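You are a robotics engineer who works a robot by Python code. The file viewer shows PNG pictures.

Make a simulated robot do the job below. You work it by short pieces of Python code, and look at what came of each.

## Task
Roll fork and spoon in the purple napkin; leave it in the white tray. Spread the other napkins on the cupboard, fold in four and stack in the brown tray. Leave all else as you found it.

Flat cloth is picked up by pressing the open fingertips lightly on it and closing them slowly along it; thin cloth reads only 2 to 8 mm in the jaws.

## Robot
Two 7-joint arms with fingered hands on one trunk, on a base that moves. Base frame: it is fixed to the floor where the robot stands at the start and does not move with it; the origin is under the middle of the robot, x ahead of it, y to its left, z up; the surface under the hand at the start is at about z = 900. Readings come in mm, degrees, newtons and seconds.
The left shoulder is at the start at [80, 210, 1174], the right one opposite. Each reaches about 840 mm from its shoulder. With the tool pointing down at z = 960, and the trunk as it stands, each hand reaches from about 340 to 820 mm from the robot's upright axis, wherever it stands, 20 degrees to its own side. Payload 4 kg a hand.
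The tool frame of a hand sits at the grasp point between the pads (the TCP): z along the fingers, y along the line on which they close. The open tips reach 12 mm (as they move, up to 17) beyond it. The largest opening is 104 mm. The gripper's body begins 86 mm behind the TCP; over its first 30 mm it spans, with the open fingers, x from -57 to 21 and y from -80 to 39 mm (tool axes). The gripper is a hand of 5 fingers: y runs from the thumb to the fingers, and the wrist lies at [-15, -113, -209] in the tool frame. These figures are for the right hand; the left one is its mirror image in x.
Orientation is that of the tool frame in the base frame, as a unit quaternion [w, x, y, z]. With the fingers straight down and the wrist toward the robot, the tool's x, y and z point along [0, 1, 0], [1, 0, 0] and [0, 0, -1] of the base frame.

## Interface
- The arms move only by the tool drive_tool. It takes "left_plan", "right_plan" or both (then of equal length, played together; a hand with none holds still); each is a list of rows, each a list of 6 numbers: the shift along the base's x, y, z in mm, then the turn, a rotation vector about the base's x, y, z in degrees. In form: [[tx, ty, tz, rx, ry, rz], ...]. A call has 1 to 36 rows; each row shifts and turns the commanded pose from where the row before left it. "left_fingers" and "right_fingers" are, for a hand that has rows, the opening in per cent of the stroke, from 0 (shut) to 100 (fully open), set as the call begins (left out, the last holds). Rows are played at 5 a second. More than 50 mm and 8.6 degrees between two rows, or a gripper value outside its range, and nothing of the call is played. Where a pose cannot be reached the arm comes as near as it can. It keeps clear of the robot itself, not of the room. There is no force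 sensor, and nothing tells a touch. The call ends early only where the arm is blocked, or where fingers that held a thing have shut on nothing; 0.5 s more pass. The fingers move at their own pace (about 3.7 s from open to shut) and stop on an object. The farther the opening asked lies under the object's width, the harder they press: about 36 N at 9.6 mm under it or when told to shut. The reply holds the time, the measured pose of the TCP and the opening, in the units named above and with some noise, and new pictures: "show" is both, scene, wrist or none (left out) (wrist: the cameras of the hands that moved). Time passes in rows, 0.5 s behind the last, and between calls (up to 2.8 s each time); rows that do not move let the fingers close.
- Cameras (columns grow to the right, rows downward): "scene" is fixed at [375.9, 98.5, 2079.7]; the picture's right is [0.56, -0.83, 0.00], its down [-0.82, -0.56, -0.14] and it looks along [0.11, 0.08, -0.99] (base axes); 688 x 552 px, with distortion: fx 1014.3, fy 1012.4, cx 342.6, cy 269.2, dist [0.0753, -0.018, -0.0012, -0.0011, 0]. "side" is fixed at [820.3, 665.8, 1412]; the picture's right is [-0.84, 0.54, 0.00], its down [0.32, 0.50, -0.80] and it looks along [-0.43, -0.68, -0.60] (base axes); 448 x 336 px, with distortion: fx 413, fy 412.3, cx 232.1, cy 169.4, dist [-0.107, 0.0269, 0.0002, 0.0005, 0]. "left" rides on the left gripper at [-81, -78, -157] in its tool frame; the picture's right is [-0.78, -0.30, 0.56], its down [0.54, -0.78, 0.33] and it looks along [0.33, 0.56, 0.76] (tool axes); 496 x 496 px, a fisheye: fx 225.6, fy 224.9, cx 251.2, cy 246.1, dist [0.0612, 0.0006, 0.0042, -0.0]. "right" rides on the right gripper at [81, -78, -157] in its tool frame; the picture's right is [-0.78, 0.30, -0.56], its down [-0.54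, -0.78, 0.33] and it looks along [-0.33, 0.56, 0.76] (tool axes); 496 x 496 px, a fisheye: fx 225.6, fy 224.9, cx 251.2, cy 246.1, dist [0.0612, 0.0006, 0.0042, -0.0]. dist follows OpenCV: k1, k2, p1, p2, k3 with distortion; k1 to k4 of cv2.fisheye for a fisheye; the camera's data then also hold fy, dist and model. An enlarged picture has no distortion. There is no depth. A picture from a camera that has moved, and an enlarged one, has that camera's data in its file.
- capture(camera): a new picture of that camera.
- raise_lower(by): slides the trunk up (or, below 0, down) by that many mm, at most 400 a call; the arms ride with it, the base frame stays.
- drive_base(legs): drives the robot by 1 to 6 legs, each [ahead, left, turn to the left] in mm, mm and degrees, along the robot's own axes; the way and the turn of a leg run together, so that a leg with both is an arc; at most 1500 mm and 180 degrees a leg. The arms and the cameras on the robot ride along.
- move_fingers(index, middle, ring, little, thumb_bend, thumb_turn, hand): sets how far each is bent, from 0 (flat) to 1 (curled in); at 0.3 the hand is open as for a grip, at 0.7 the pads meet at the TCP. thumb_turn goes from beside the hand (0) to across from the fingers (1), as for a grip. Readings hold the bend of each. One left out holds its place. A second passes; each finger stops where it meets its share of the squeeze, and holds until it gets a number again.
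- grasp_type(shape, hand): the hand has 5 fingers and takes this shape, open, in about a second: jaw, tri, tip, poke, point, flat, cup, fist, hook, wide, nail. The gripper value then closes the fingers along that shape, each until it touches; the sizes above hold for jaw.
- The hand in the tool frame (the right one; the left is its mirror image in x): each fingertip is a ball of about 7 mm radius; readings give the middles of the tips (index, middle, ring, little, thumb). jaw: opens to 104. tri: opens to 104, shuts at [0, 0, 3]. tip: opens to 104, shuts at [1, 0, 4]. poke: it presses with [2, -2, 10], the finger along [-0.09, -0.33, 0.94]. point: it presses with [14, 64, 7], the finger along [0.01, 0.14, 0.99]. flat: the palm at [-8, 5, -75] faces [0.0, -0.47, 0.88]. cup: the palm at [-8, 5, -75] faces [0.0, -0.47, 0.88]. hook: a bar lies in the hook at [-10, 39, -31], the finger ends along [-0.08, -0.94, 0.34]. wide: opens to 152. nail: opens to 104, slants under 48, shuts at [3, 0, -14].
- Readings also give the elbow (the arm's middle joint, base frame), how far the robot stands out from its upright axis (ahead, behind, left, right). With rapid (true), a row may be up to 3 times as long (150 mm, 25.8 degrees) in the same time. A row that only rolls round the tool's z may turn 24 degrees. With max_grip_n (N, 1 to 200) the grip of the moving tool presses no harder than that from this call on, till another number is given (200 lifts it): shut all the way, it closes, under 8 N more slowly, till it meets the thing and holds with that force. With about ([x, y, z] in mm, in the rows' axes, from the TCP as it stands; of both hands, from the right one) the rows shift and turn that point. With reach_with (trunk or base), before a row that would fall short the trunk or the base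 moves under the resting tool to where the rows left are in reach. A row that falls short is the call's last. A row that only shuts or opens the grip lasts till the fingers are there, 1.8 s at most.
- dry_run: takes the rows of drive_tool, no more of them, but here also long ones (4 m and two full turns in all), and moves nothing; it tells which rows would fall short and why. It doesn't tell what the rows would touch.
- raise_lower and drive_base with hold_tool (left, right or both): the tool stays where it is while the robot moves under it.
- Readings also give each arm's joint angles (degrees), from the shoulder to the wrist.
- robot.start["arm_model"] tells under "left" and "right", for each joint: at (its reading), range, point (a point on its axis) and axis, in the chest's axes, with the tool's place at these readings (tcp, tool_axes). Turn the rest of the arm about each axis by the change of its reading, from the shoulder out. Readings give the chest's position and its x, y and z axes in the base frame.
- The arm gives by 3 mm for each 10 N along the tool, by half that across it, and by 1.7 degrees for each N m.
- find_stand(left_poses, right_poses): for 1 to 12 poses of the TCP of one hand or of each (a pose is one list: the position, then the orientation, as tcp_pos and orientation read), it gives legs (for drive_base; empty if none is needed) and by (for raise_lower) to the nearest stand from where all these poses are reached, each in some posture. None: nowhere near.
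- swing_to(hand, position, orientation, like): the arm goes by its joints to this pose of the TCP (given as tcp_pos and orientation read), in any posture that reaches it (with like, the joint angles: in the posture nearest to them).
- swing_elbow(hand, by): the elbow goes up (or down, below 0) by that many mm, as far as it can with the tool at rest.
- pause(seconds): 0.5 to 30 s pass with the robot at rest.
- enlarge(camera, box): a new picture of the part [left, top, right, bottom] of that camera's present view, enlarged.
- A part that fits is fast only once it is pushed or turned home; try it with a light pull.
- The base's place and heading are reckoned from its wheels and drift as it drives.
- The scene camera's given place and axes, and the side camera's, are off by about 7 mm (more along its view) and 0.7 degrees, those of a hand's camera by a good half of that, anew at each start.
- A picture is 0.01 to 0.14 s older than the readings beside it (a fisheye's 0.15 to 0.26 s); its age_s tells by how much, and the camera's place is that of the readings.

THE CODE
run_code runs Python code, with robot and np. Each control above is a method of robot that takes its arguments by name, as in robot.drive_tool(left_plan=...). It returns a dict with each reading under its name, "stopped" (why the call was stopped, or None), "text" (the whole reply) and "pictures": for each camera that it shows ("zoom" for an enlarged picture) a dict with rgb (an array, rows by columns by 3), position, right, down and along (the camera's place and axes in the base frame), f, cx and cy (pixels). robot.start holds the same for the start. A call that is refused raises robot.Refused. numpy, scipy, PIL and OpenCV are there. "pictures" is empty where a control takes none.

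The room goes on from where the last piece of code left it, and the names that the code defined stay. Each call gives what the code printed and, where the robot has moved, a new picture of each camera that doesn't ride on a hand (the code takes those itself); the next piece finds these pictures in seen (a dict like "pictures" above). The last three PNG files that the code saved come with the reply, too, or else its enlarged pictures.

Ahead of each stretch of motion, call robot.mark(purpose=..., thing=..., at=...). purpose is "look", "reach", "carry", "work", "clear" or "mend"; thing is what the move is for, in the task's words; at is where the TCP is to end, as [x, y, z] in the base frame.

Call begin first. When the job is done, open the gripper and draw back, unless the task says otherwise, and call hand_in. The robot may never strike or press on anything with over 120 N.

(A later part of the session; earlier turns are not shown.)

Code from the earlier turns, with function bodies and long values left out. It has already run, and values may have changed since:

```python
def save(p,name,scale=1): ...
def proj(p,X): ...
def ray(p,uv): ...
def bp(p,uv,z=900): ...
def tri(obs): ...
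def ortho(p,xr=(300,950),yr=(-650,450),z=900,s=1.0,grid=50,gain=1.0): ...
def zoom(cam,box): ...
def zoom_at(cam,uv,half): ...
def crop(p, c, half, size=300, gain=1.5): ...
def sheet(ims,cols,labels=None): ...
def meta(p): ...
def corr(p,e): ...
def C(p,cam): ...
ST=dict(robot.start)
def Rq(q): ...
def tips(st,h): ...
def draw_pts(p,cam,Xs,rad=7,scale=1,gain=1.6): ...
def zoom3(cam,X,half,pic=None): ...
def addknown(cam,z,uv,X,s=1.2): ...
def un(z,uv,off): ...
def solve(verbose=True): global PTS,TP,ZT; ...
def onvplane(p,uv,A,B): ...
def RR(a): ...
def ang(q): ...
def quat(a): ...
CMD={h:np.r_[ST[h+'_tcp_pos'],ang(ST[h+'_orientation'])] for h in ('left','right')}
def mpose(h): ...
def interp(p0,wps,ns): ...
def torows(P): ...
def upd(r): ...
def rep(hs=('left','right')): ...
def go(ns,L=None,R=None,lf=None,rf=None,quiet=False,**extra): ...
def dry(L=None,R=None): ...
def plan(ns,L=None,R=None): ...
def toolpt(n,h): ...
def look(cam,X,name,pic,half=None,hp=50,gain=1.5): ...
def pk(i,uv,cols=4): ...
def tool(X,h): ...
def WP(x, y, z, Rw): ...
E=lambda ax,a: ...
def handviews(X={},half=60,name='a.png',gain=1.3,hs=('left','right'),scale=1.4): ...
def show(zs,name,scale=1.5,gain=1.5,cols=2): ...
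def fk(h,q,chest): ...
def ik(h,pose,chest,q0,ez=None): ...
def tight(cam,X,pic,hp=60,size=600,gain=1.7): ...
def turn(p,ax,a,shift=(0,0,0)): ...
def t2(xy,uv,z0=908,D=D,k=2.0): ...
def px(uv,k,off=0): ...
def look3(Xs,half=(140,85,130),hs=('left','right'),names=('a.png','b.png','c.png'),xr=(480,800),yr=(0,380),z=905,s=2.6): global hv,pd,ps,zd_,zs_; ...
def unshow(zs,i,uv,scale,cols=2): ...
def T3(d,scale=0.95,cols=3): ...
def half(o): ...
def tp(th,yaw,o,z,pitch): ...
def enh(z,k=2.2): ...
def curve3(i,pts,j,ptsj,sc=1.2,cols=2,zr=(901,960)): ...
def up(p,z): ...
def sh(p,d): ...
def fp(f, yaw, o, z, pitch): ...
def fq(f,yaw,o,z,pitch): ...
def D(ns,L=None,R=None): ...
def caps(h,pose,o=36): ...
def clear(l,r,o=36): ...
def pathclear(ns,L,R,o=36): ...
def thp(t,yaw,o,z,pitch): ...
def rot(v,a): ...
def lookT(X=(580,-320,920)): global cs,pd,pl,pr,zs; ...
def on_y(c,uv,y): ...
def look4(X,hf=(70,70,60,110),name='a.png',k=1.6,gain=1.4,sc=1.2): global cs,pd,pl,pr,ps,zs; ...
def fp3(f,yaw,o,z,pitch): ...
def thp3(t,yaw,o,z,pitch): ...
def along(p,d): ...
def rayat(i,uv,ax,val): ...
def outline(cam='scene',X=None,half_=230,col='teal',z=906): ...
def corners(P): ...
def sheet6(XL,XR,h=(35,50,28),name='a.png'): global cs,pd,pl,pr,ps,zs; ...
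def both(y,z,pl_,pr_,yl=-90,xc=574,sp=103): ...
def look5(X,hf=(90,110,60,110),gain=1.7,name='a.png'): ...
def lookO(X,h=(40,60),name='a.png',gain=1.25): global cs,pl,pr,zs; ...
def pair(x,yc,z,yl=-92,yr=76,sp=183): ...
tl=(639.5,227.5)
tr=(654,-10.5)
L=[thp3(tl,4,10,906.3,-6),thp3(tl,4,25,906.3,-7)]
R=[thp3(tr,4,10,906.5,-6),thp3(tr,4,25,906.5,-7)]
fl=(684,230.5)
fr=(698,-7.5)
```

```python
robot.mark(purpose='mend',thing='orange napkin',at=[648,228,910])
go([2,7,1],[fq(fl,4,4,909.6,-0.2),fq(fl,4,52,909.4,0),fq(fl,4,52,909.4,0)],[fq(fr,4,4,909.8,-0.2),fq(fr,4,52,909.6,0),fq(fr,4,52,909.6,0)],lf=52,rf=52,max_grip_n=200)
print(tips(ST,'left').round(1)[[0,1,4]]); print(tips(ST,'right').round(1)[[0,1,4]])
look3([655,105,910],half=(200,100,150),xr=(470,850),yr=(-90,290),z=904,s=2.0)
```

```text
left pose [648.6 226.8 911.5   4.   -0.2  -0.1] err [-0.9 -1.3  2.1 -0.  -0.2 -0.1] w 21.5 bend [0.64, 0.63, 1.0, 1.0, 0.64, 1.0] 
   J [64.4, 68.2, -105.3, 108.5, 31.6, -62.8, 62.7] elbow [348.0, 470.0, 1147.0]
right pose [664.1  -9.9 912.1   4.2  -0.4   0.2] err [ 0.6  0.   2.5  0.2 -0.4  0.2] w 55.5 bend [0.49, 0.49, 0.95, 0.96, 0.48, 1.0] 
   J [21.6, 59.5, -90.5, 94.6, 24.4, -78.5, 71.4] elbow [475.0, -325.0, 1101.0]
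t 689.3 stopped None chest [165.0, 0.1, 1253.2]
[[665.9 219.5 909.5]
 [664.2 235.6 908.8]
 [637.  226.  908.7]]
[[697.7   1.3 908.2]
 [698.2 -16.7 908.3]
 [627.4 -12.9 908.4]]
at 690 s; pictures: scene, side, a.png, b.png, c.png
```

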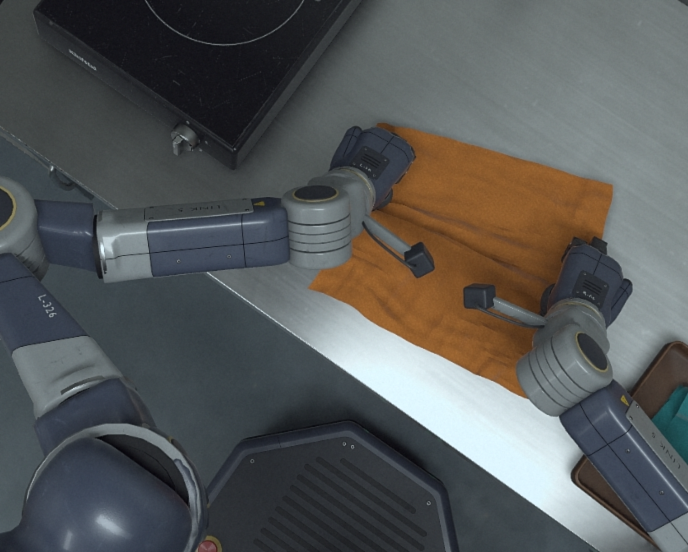

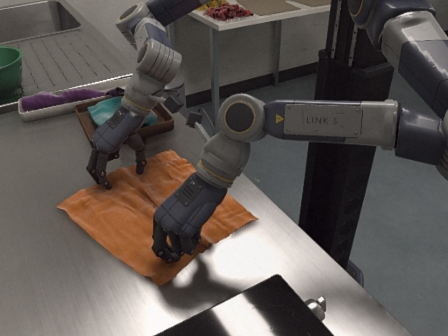

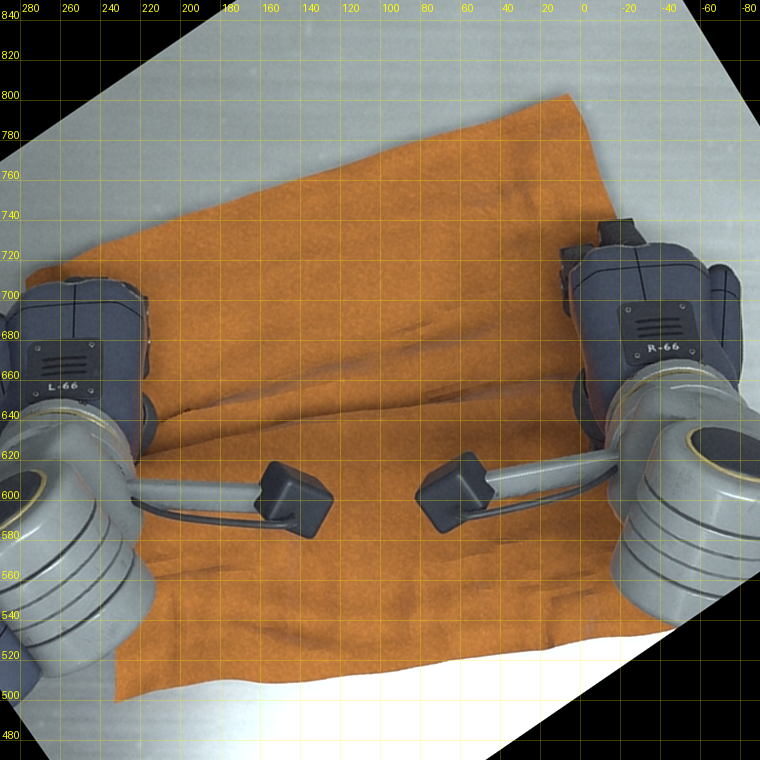

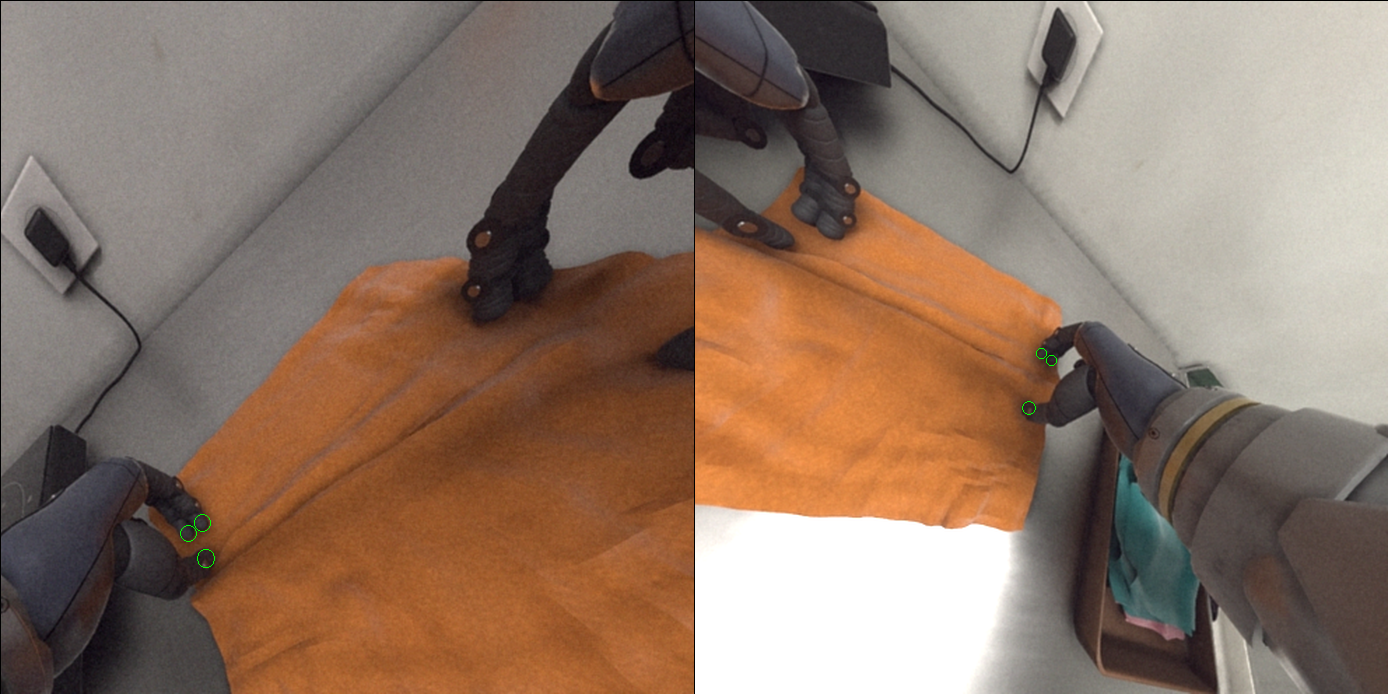

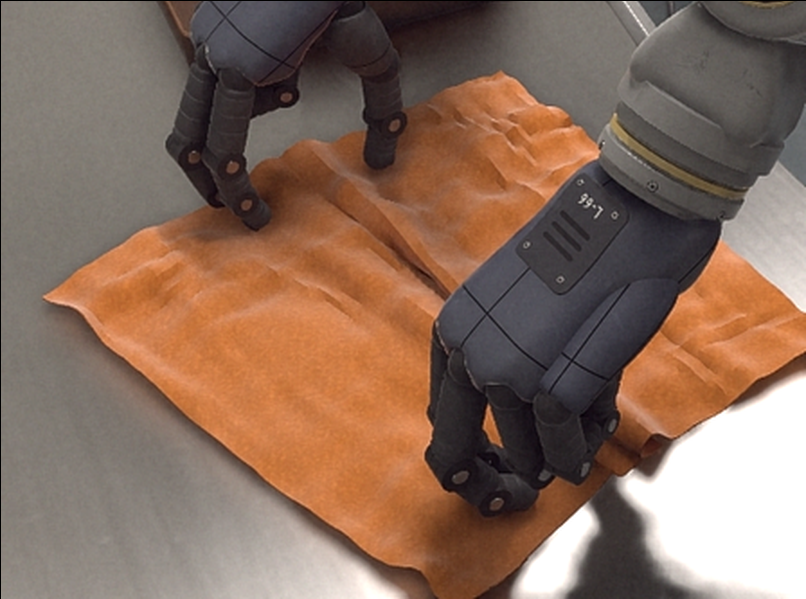

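```python
r=robot.capture(camera='left'); print({k_:v for k_,v in r.items() if k_.startswith('left')})
sheet6([640,229,912],[660,-8,912],h=(35,60,30),name='a.png')
```

```text
{}
at 690 s; pictures: a.png
```

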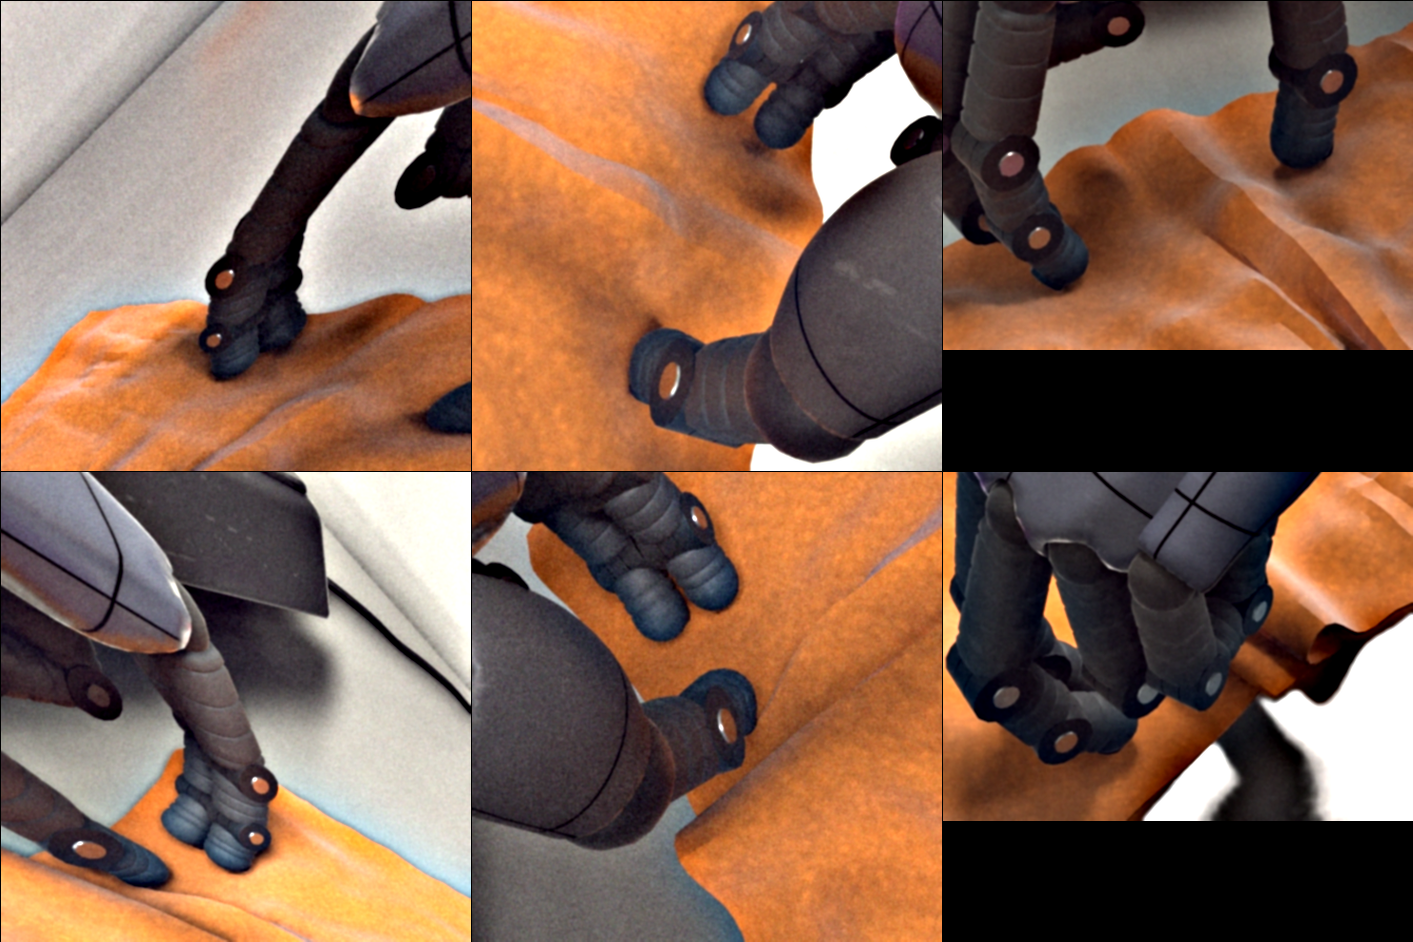

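```python
robot.mark(purpose='mend',thing='orange napkin',at=[720,222,910])
go([9],[[718,222,910.2,2,-0.2,0]])
print(tips(ST,'left').round(1)[[0,1,4]]); print(tips(ST,'right').round(1)[[0,1,4]])
look3([655,105,910],half=(200,100,150),xr=(470,850),yr=(-90,290),z=904,s=2.0)
```

```text
left pose [716.6 221.1 912.4   1.9  -0.1  -0.1] err [-1.4 -0.9  2.2 -0.1  0.1 -0.1] w 20.0 bend [0.62, 0.62, 0.96, 0.97, 0.63, 1.0] 
   J [53.7, 70.7, -100.0, 93.6, 39.3, -57.6, 56.4] elbow [396.0, 450.0, 1158.0]
t 691.8 stopped None chest [164.8, 0.2, 1254.2]
[[733.6 212.9 907.9]
 [734.7 229.8 909.3]
 [700.5 220.2 908.9]]
[[697.5   1.6 908.2]
 [698.  -16.4 908.3]
 [630.4 -12.1 908.7]]
at 692 s; pictures: scene, side, a.png, b.png, c.png
```

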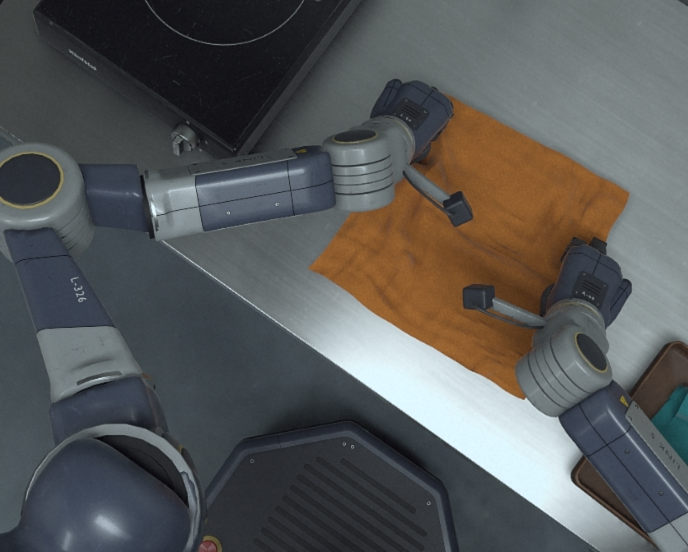

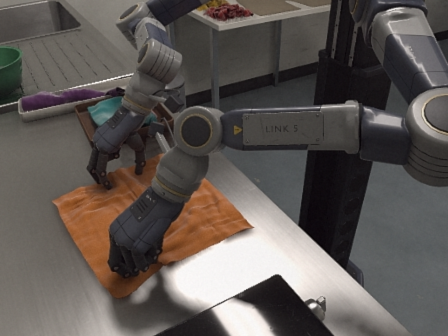

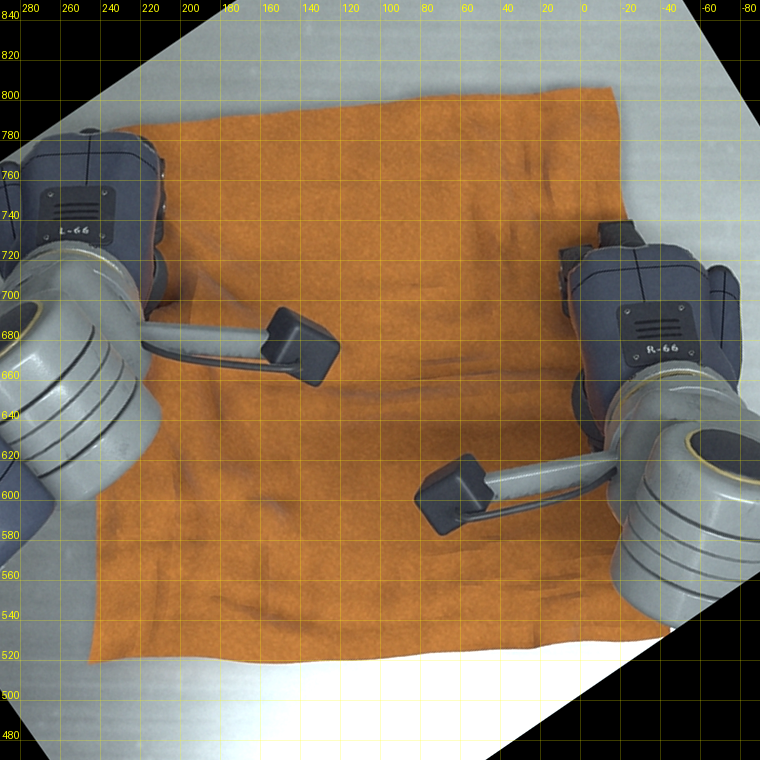

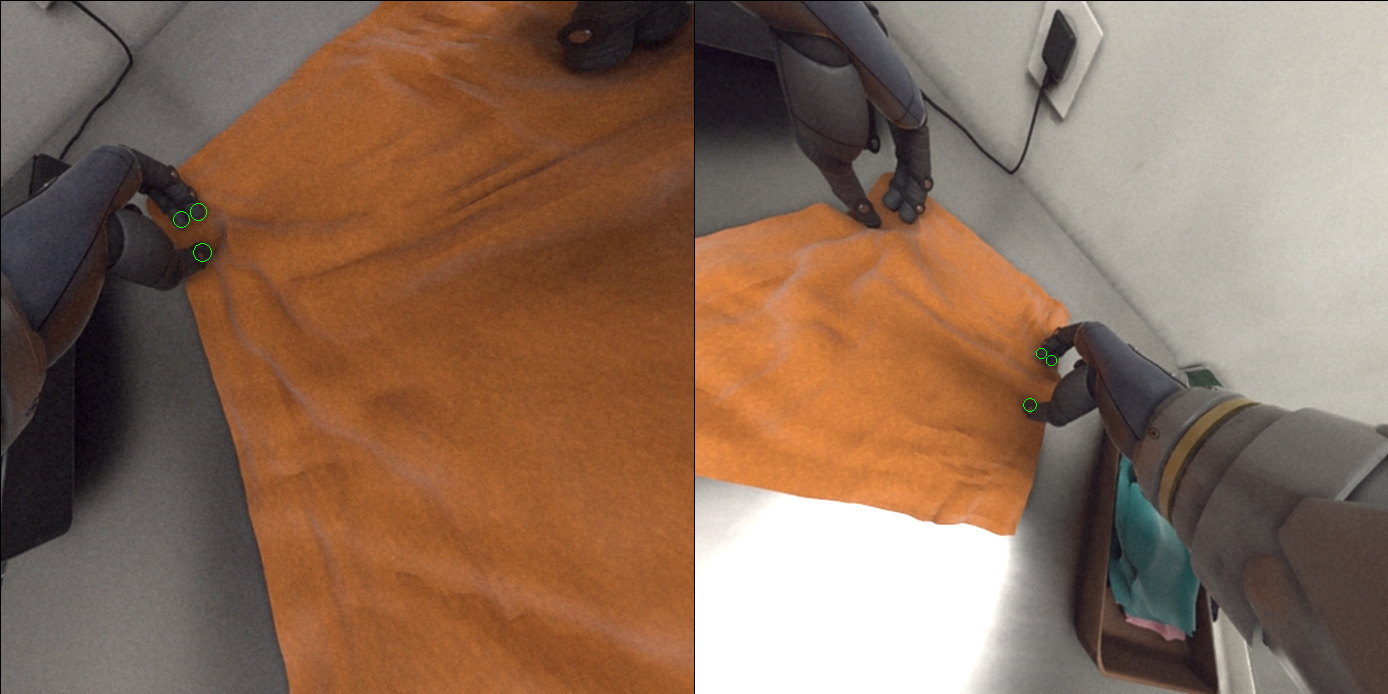

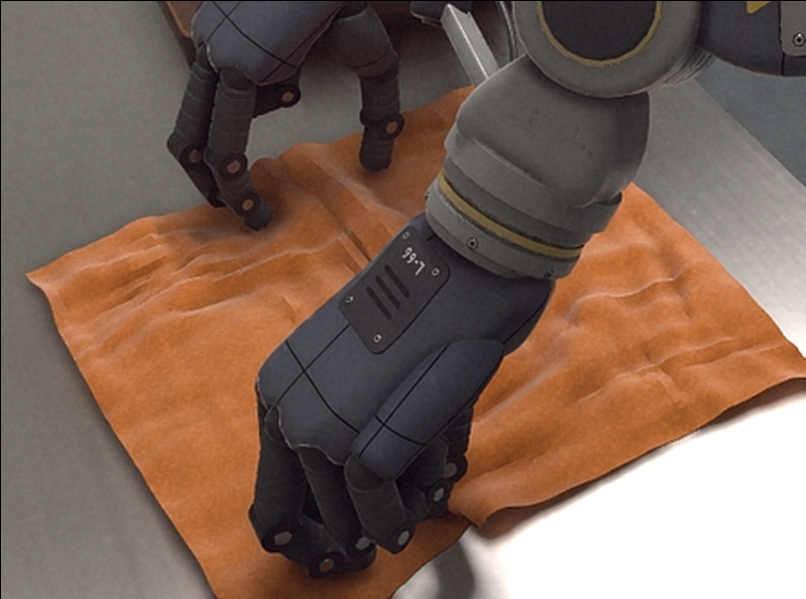

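```python
go([3,4],[[718,222,945,2,-0.5,0],[660,228,950,4,-0.5,0]],lf=50)
print(tips(ST,'left').round(1)[[0,1,4]])
look3([655,105,910],half=(200,100,150),xr=(470,850),yr=(-90,290),z=904,s=2.0)
sheet6([660,229,906],[660,-8,908],h=(35,70,35),name='b.png')
```

```text
left pose [659.2 227.2 950.4   4.   -0.7  -0.1] err [-0.8 -0.8  0.4 -0.  -0.2 -0.1] w 51.4 bend [0.5, 0.5, 0.95, 0.96, 0.51, 1.0] 
   J [62.5, 73.2, -100.2, 109.8, 38.0, -65.6, 61.9] elbow [360.0, 474.0, 1171.0]
t 693.9 stopped None chest [165.5, 0.4, 1254.1]
[[693.5 220.2 946.8]
 [691.9 237.4 946.5]
 [625.9 225.3 947.3]]
at 694 s; pictures: scene, side, a.png, c.png, b.png
```

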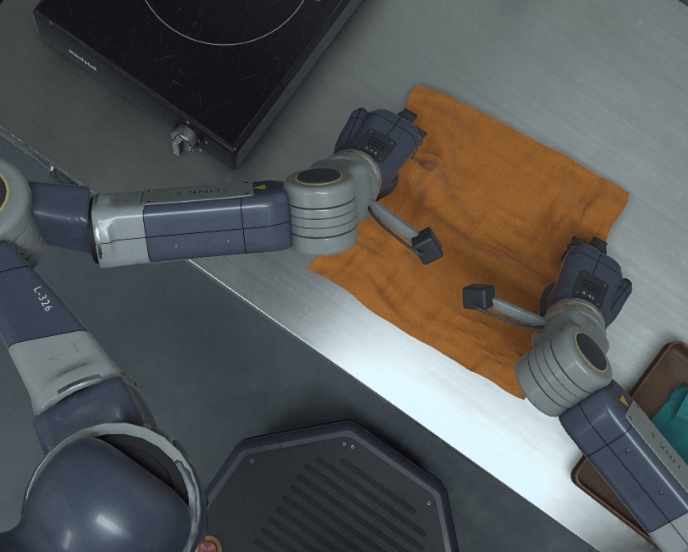

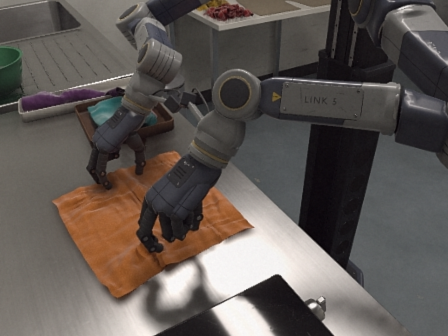

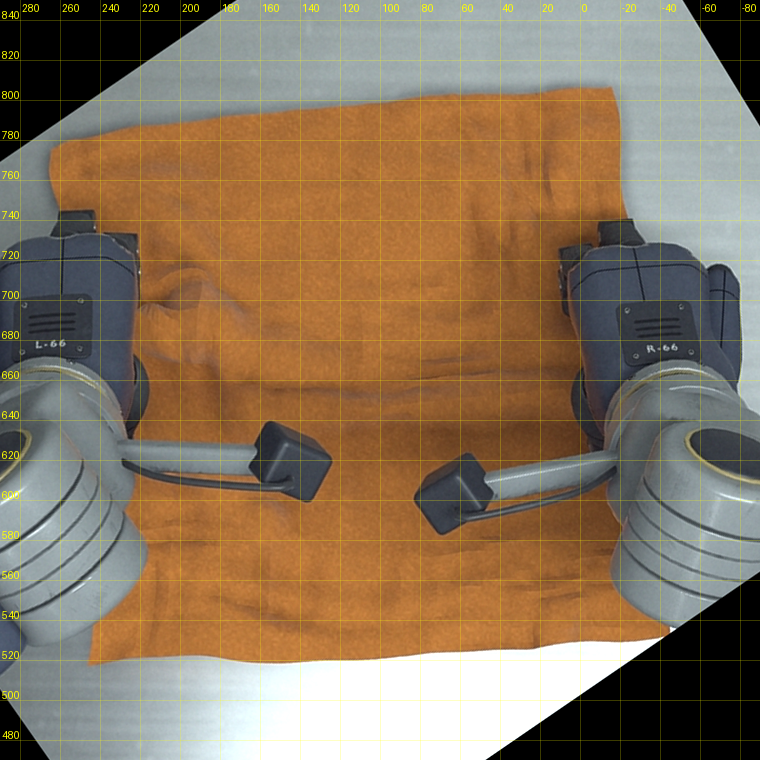

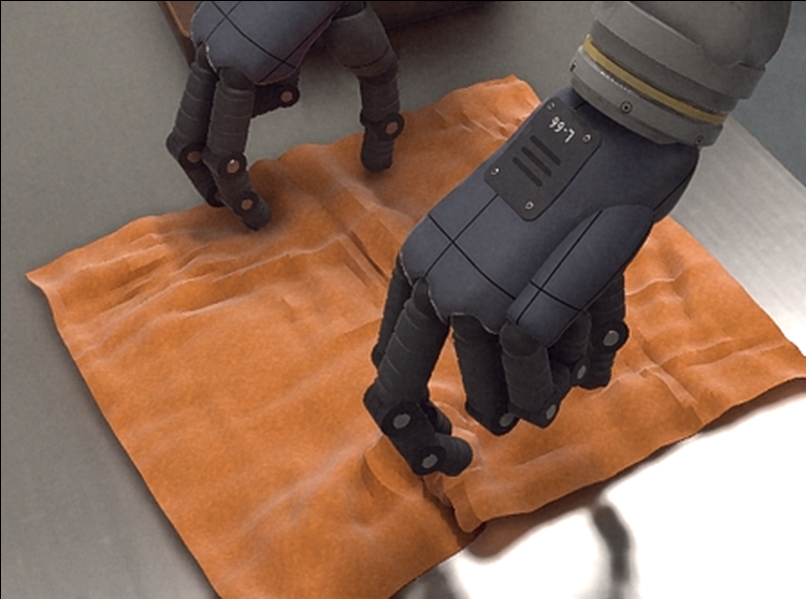

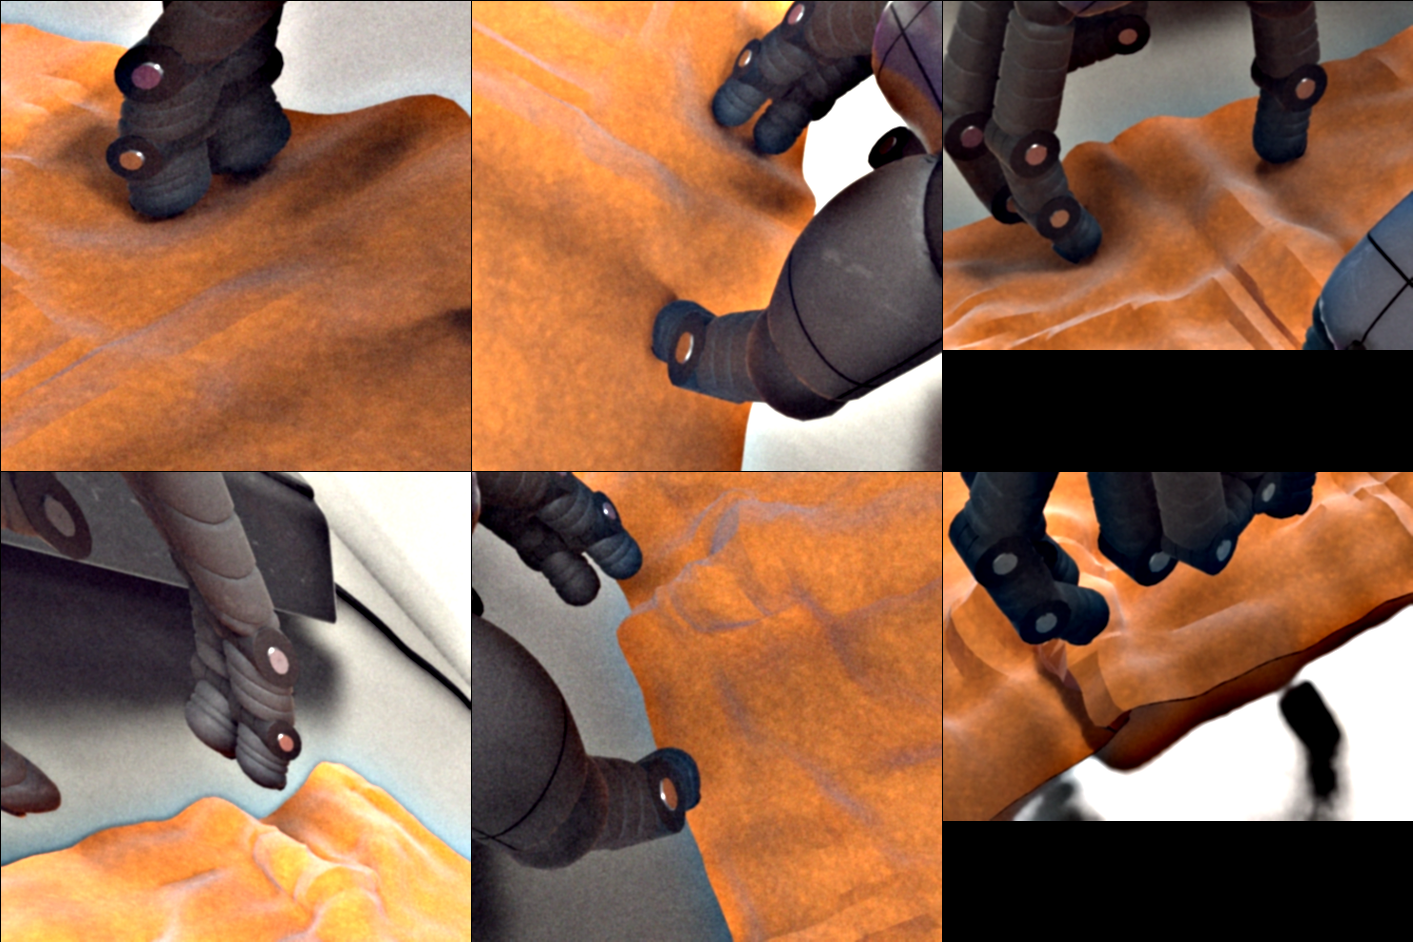

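```python
fl=(729,230)
robot.mark(purpose='mend',thing='orange napkin',at=[695,228,910])
go([3,3],[fq(fl,3,50,930,0),fq(fl,3,50,909.3,0)],quiet=True)
print(tips(ST,'left').round(1)[[0,1,4]])
go([4],[fq(fl,3,70,909.0,0)],lf=70)
print(tips(ST,'left').round(1)[[0,1,4]])
look3([655,105,910],half=(200,100,150),xr=(470,850),yr=(-90,290),z=904,s=2.0)
hv=handviews(X={'left':[690,228,905],'right':CMD['right'][:3]},half=80,name='b.png',hs=('left','right'),gain=1.2,scale=1.3)
```

```text
[[729.  220.  908.7]
 [727.4 238.  909.5]
 [661.4 226.2 909.7]]
left pose [685.3 226.5 912.5   3.1  -0.3  -0. ] err [ 0.1 -1.2  3.5  0.1 -0.3 -0. ] w 46.2 bend [0.5, 0.52, 0.97, 0.98, 0.58, 1.0] 
   J [59.0, 69.6, -102.4, 100.8, 35.5, -59.9, 59.6] elbow [373.0, 461.0, 1154.0]
t 696.8 stopped None chest [164.9, 0.0, 1254.2]
[[718.6 220.  909. ]
 [715.7 237.3 909.8]
 [665.7 224.7 909.9]]
at 698 s; pictures: scene, side, a.png, c.png, b.png
```

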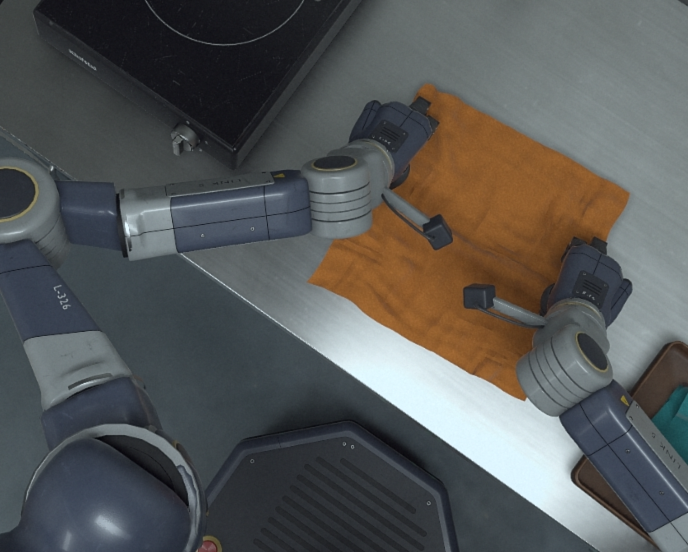

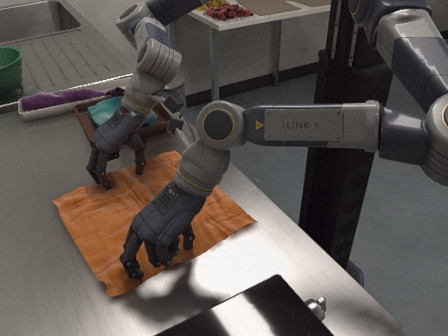

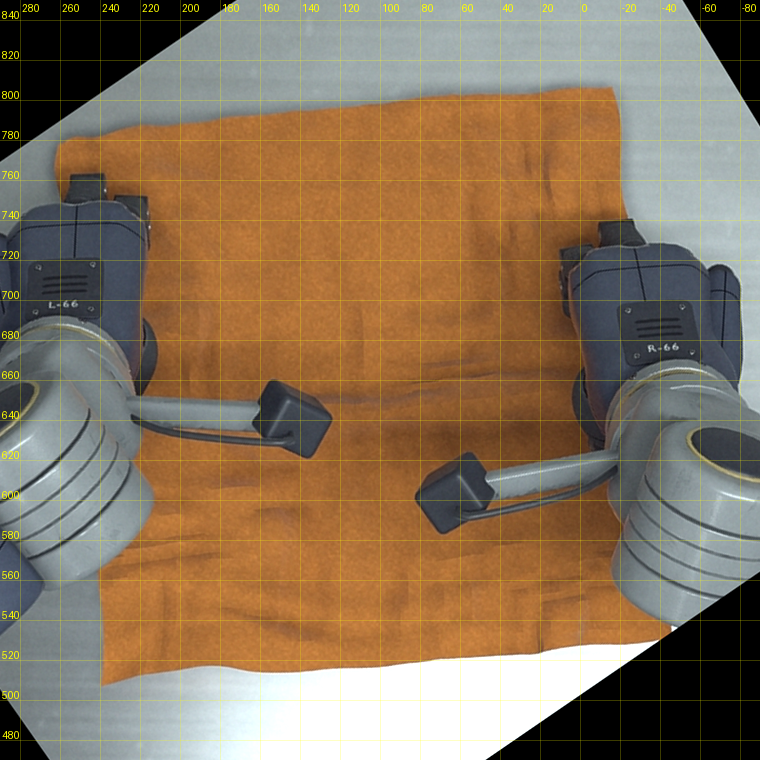

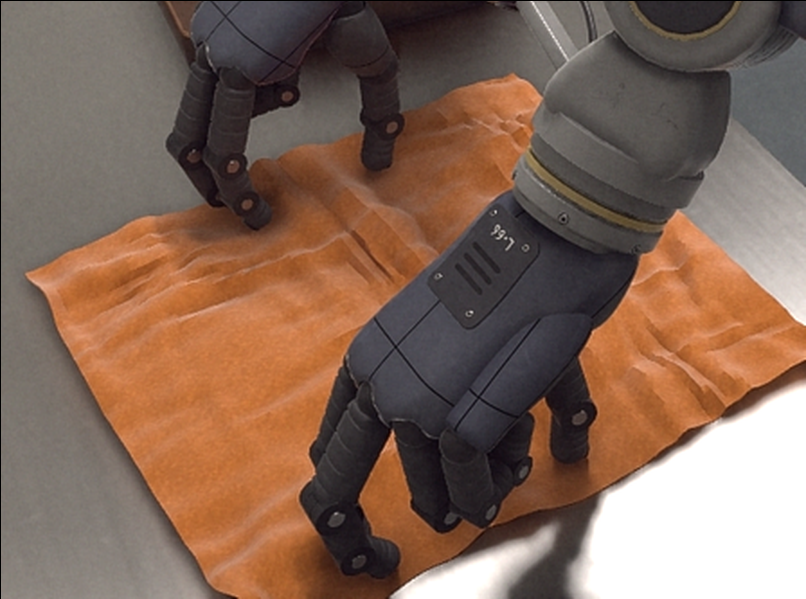

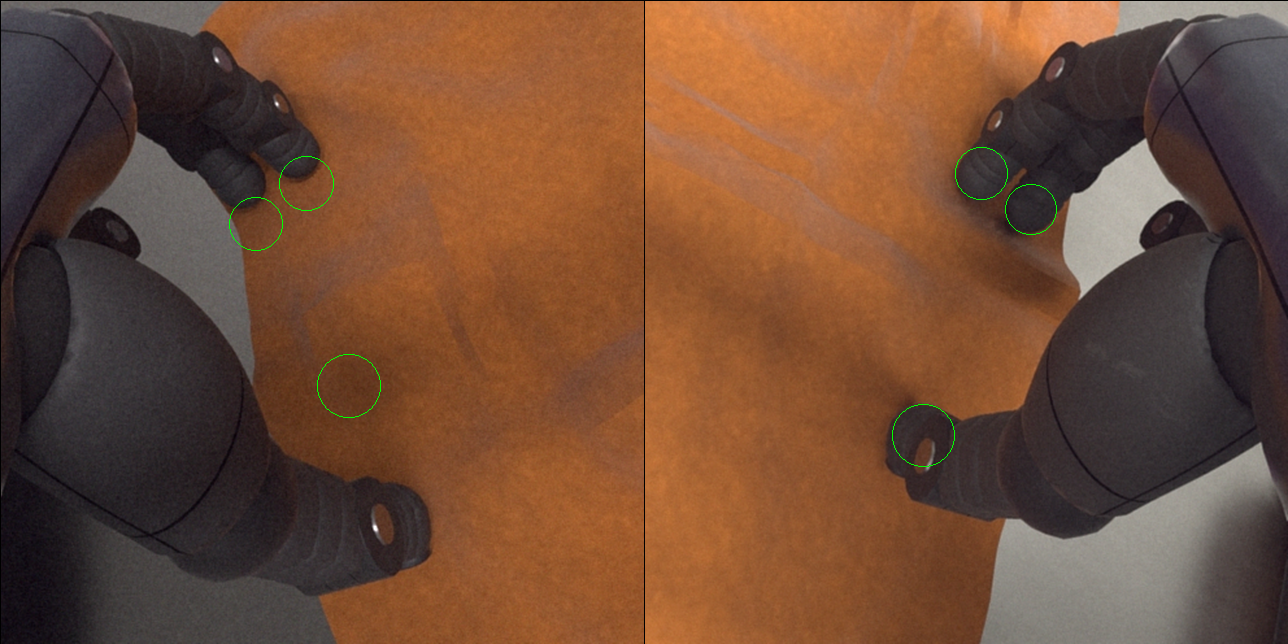

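```python
fl=(682,226); fr=(698,-7.5)
robot.mark(purpose='reach',thing='orange napkin',at=[648,224,910])
go([2,4,3],[up(CMD['left'],932),fq(fl,4,50,932,-0.4),fq(fl,4,50,909.5,-0.3)],quiet=True)
print(ST['left_gripper_width'] if 'left_gripper_width' in ST else None)
print(tips(ST,'left').round(1)[[0,1,4]])
hv=handviews(X={'left':[650,226,905],'right':CMD['right'][:3]},half=80,name='b.png',hs=('left','right'),gain=1.2,scale=1.3)
```

```text
70.3
[[692.4 216.7 909.2]
 [690.3 233.3 908.2]
 [603.2 220.  908.7]]
at 700 s; pictures: scene, side, b.png
```

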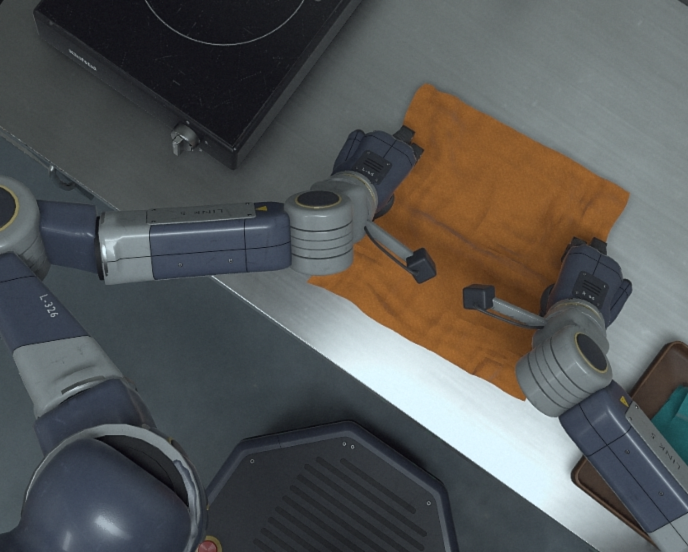

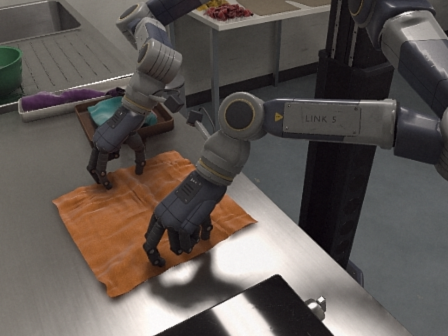

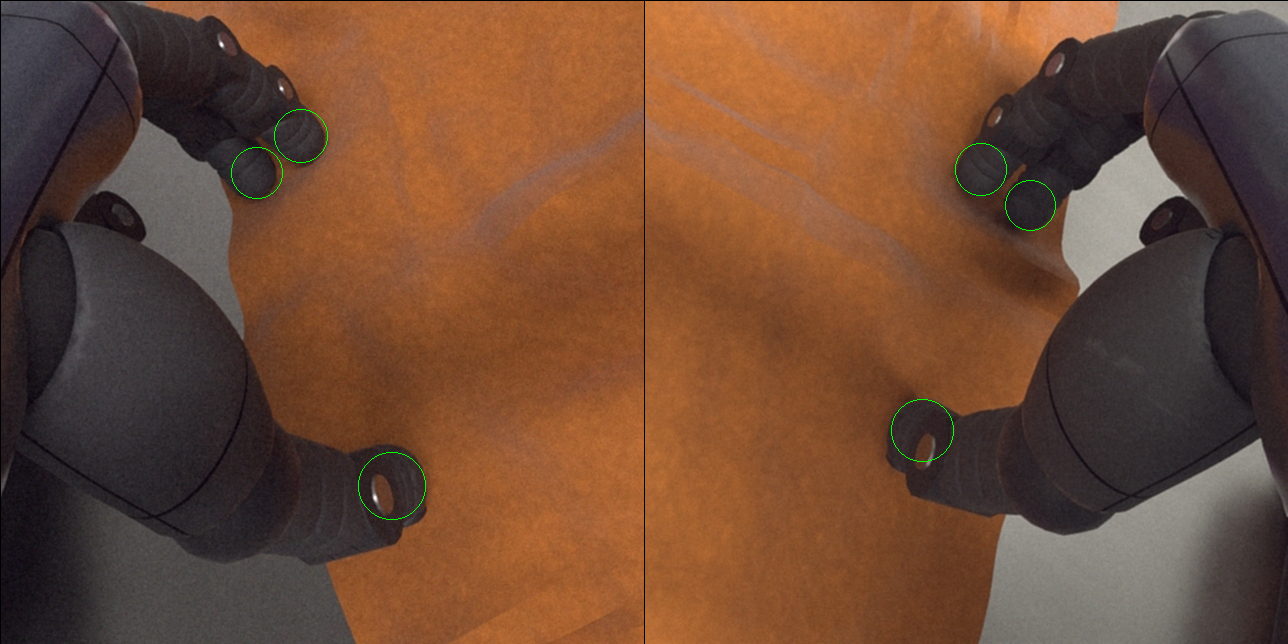

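```python
go([1],[fq(fl,4,50,919,-0.4)],quiet=True)
go([4,2],[fq(fl,4,50,919,-0.4),fq(fl,4,50,909.5,-0.5)],lf=50,quiet=True)
print(tips(ST,'left').round(1)[[0,1,4]])
robot.mark(purpose='work',thing='orange napkin',at=[672,226,910])
go([7],[fq(fl,4,14,909.6,-1.0)],[fq(fr,4,14,909.8,-0.9)],lf=14,rf=14,max_grip_n=8,quiet=True)
print(tips(ST,'left').round(1)[[0,1,4]]); print(tips(ST,'right').round(1)[[0,1,4]])
look3([665,105,910],half=(200,100,150),xr=(470,850),yr=(-90,290),z=904,s=2.0)
sheet6([668,226,912],[684,-8,912],h=(30,45,22),name='b.png')
```

```text
[[680.5 218.  908.9]
 [680.1 234.1 908.5]
 [613.7 221.  910.1]]
left pose [666.7 224.6 911.8   4.2  -1.   -0.1] err [-0.6 -0.4  2.2  0.2 -0.  -0.1] w 11.5 bend [0.69, 0.69, 0.98, 0.99, 0.65, 1.0] 
   J [61.8, 68.3, -104.1, 105.4, 31.5, -61.9, 62.8] elbow [360.0, 465.0, 1148.0]
right pose [683.8  -8.6 912.7   4.1  -0.6  -0. ] err [ 0.5 -0.1  2.9  0.1  0.3 -0. ] w 14.8 bend [0.62, 0.65, 0.95, 0.96, 0.64, 1.0] 
   J [20.2, 60.2, -88.9, 90.8, 25.0, -76.4, 69.5] elbow [479.0, -320.0, 1104.0]
t 705.5 stopped stopped in row 7 (right hand): the held thing left the tool; the commanded pose is now the measured one chest [165.8, 0.2, 1253.9]
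clock: 705.5
left_tcp_pos: [666.7, 224.6, 911.8]
left_orientation: [0.007, 0.681, 0.733, 0.006]
left_gripper_width: 11.5
left_shape: tri
left_bend: [0.69, 0.69, 0.98, 0.99, 0.65, 1.0]
left_fingertips: [[-8.3, 10.0, 3.4], [9.1, 9.7, 3.2], [25.3, -6.4, -58.8], [36.8, -7.1, -65.3], [-0.5, -10.5, 2.2]]
left_joint angles: [61.8, 68.3, -104.1, 105.4, 31.5, -61.9, 62.8]
left_elbow: [360.0, 465.0, 1148.0]
right_tcp_pos: [683.8, -8.6, 912.7]
right_orientation: [0.004, 0.681, 0.732, 0.004]
right_gripper_width: 14.8
right_shape: tri
right_bend: [0.62, 0.65, 0.95, 0.96, 0.64, 1.0]
right_fingertips: [[9.2, 16.3, 4.1], [-8.8, 13.7, 3.8], [-23.8, -6.8, -56.5], [-35.9, -7.9, -61.9], [0.1, -15.8, 3.4]]
right_joint angles: [20.2, 60.2, -88.9, 90.8, 25.0, -76.4, 69.5]
right_elbow: [479.0, -320.0, 1104.0]
left joints allow a turn about the tool's z of: [40.0, -130.0]
right joints allow a turn about the tool's z of: [140.0, -160.0]
trunk travel left (down, up): [-629.0, 211.0]
robot x, y, heading: [165.1, -0.8, -0.1]
stands out: [580.0, 270.0, 540.0, 380.0]
chest position: [165.8, 0.2, 1253.9]
chest axes: [[1.0, -0.0024, -0.0023], [0.0024, 1.0, -0.0006], [0.0023, 0.0006, 1.0]]
stopped in row 7 (right hand): the held thing left the tool; the commanded pose is now the measured one
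Traceback (most recent call last):
  File "code303", line 5, in <module>
    go([7],[fq(fl,4,14,909.6,-1.0)],[fq(fr,4,14,909.8,-0.9)],lf=14,rf=14,max_grip_n=8,quiet=True)
    ~~^^^^^^^^^^^^^^^^^^^^^^^^^^^^^^^^^^^^^^^^^^^^^^^^^^^^^^^^^^^^^^^^^^^^^^^^^^^^^^^^^^^^^^^^^^^
  File "code10", line 43, in go
    raise RuntimeError('stopped')
RuntimeError: stopped
at 706 s; pictures: scene, side
```

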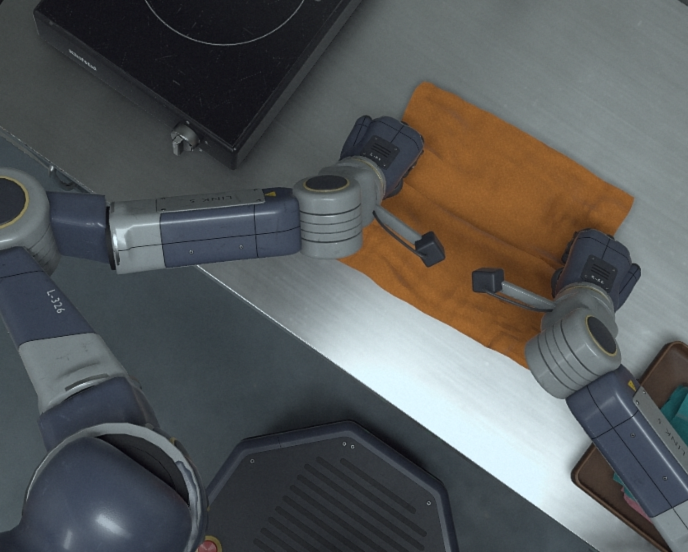

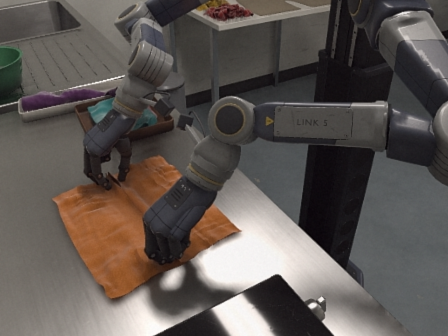

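```python
look3([665,105,910],half=(200,100,150),xr=(470,850),yr=(-90,290),z=904,s=2.0)
sheet6([668,226,912],[684,-8,912],h=(30,45,22),name='b.png')
```

```text
at 706 s; pictures: a.png, c.png, b.png
```

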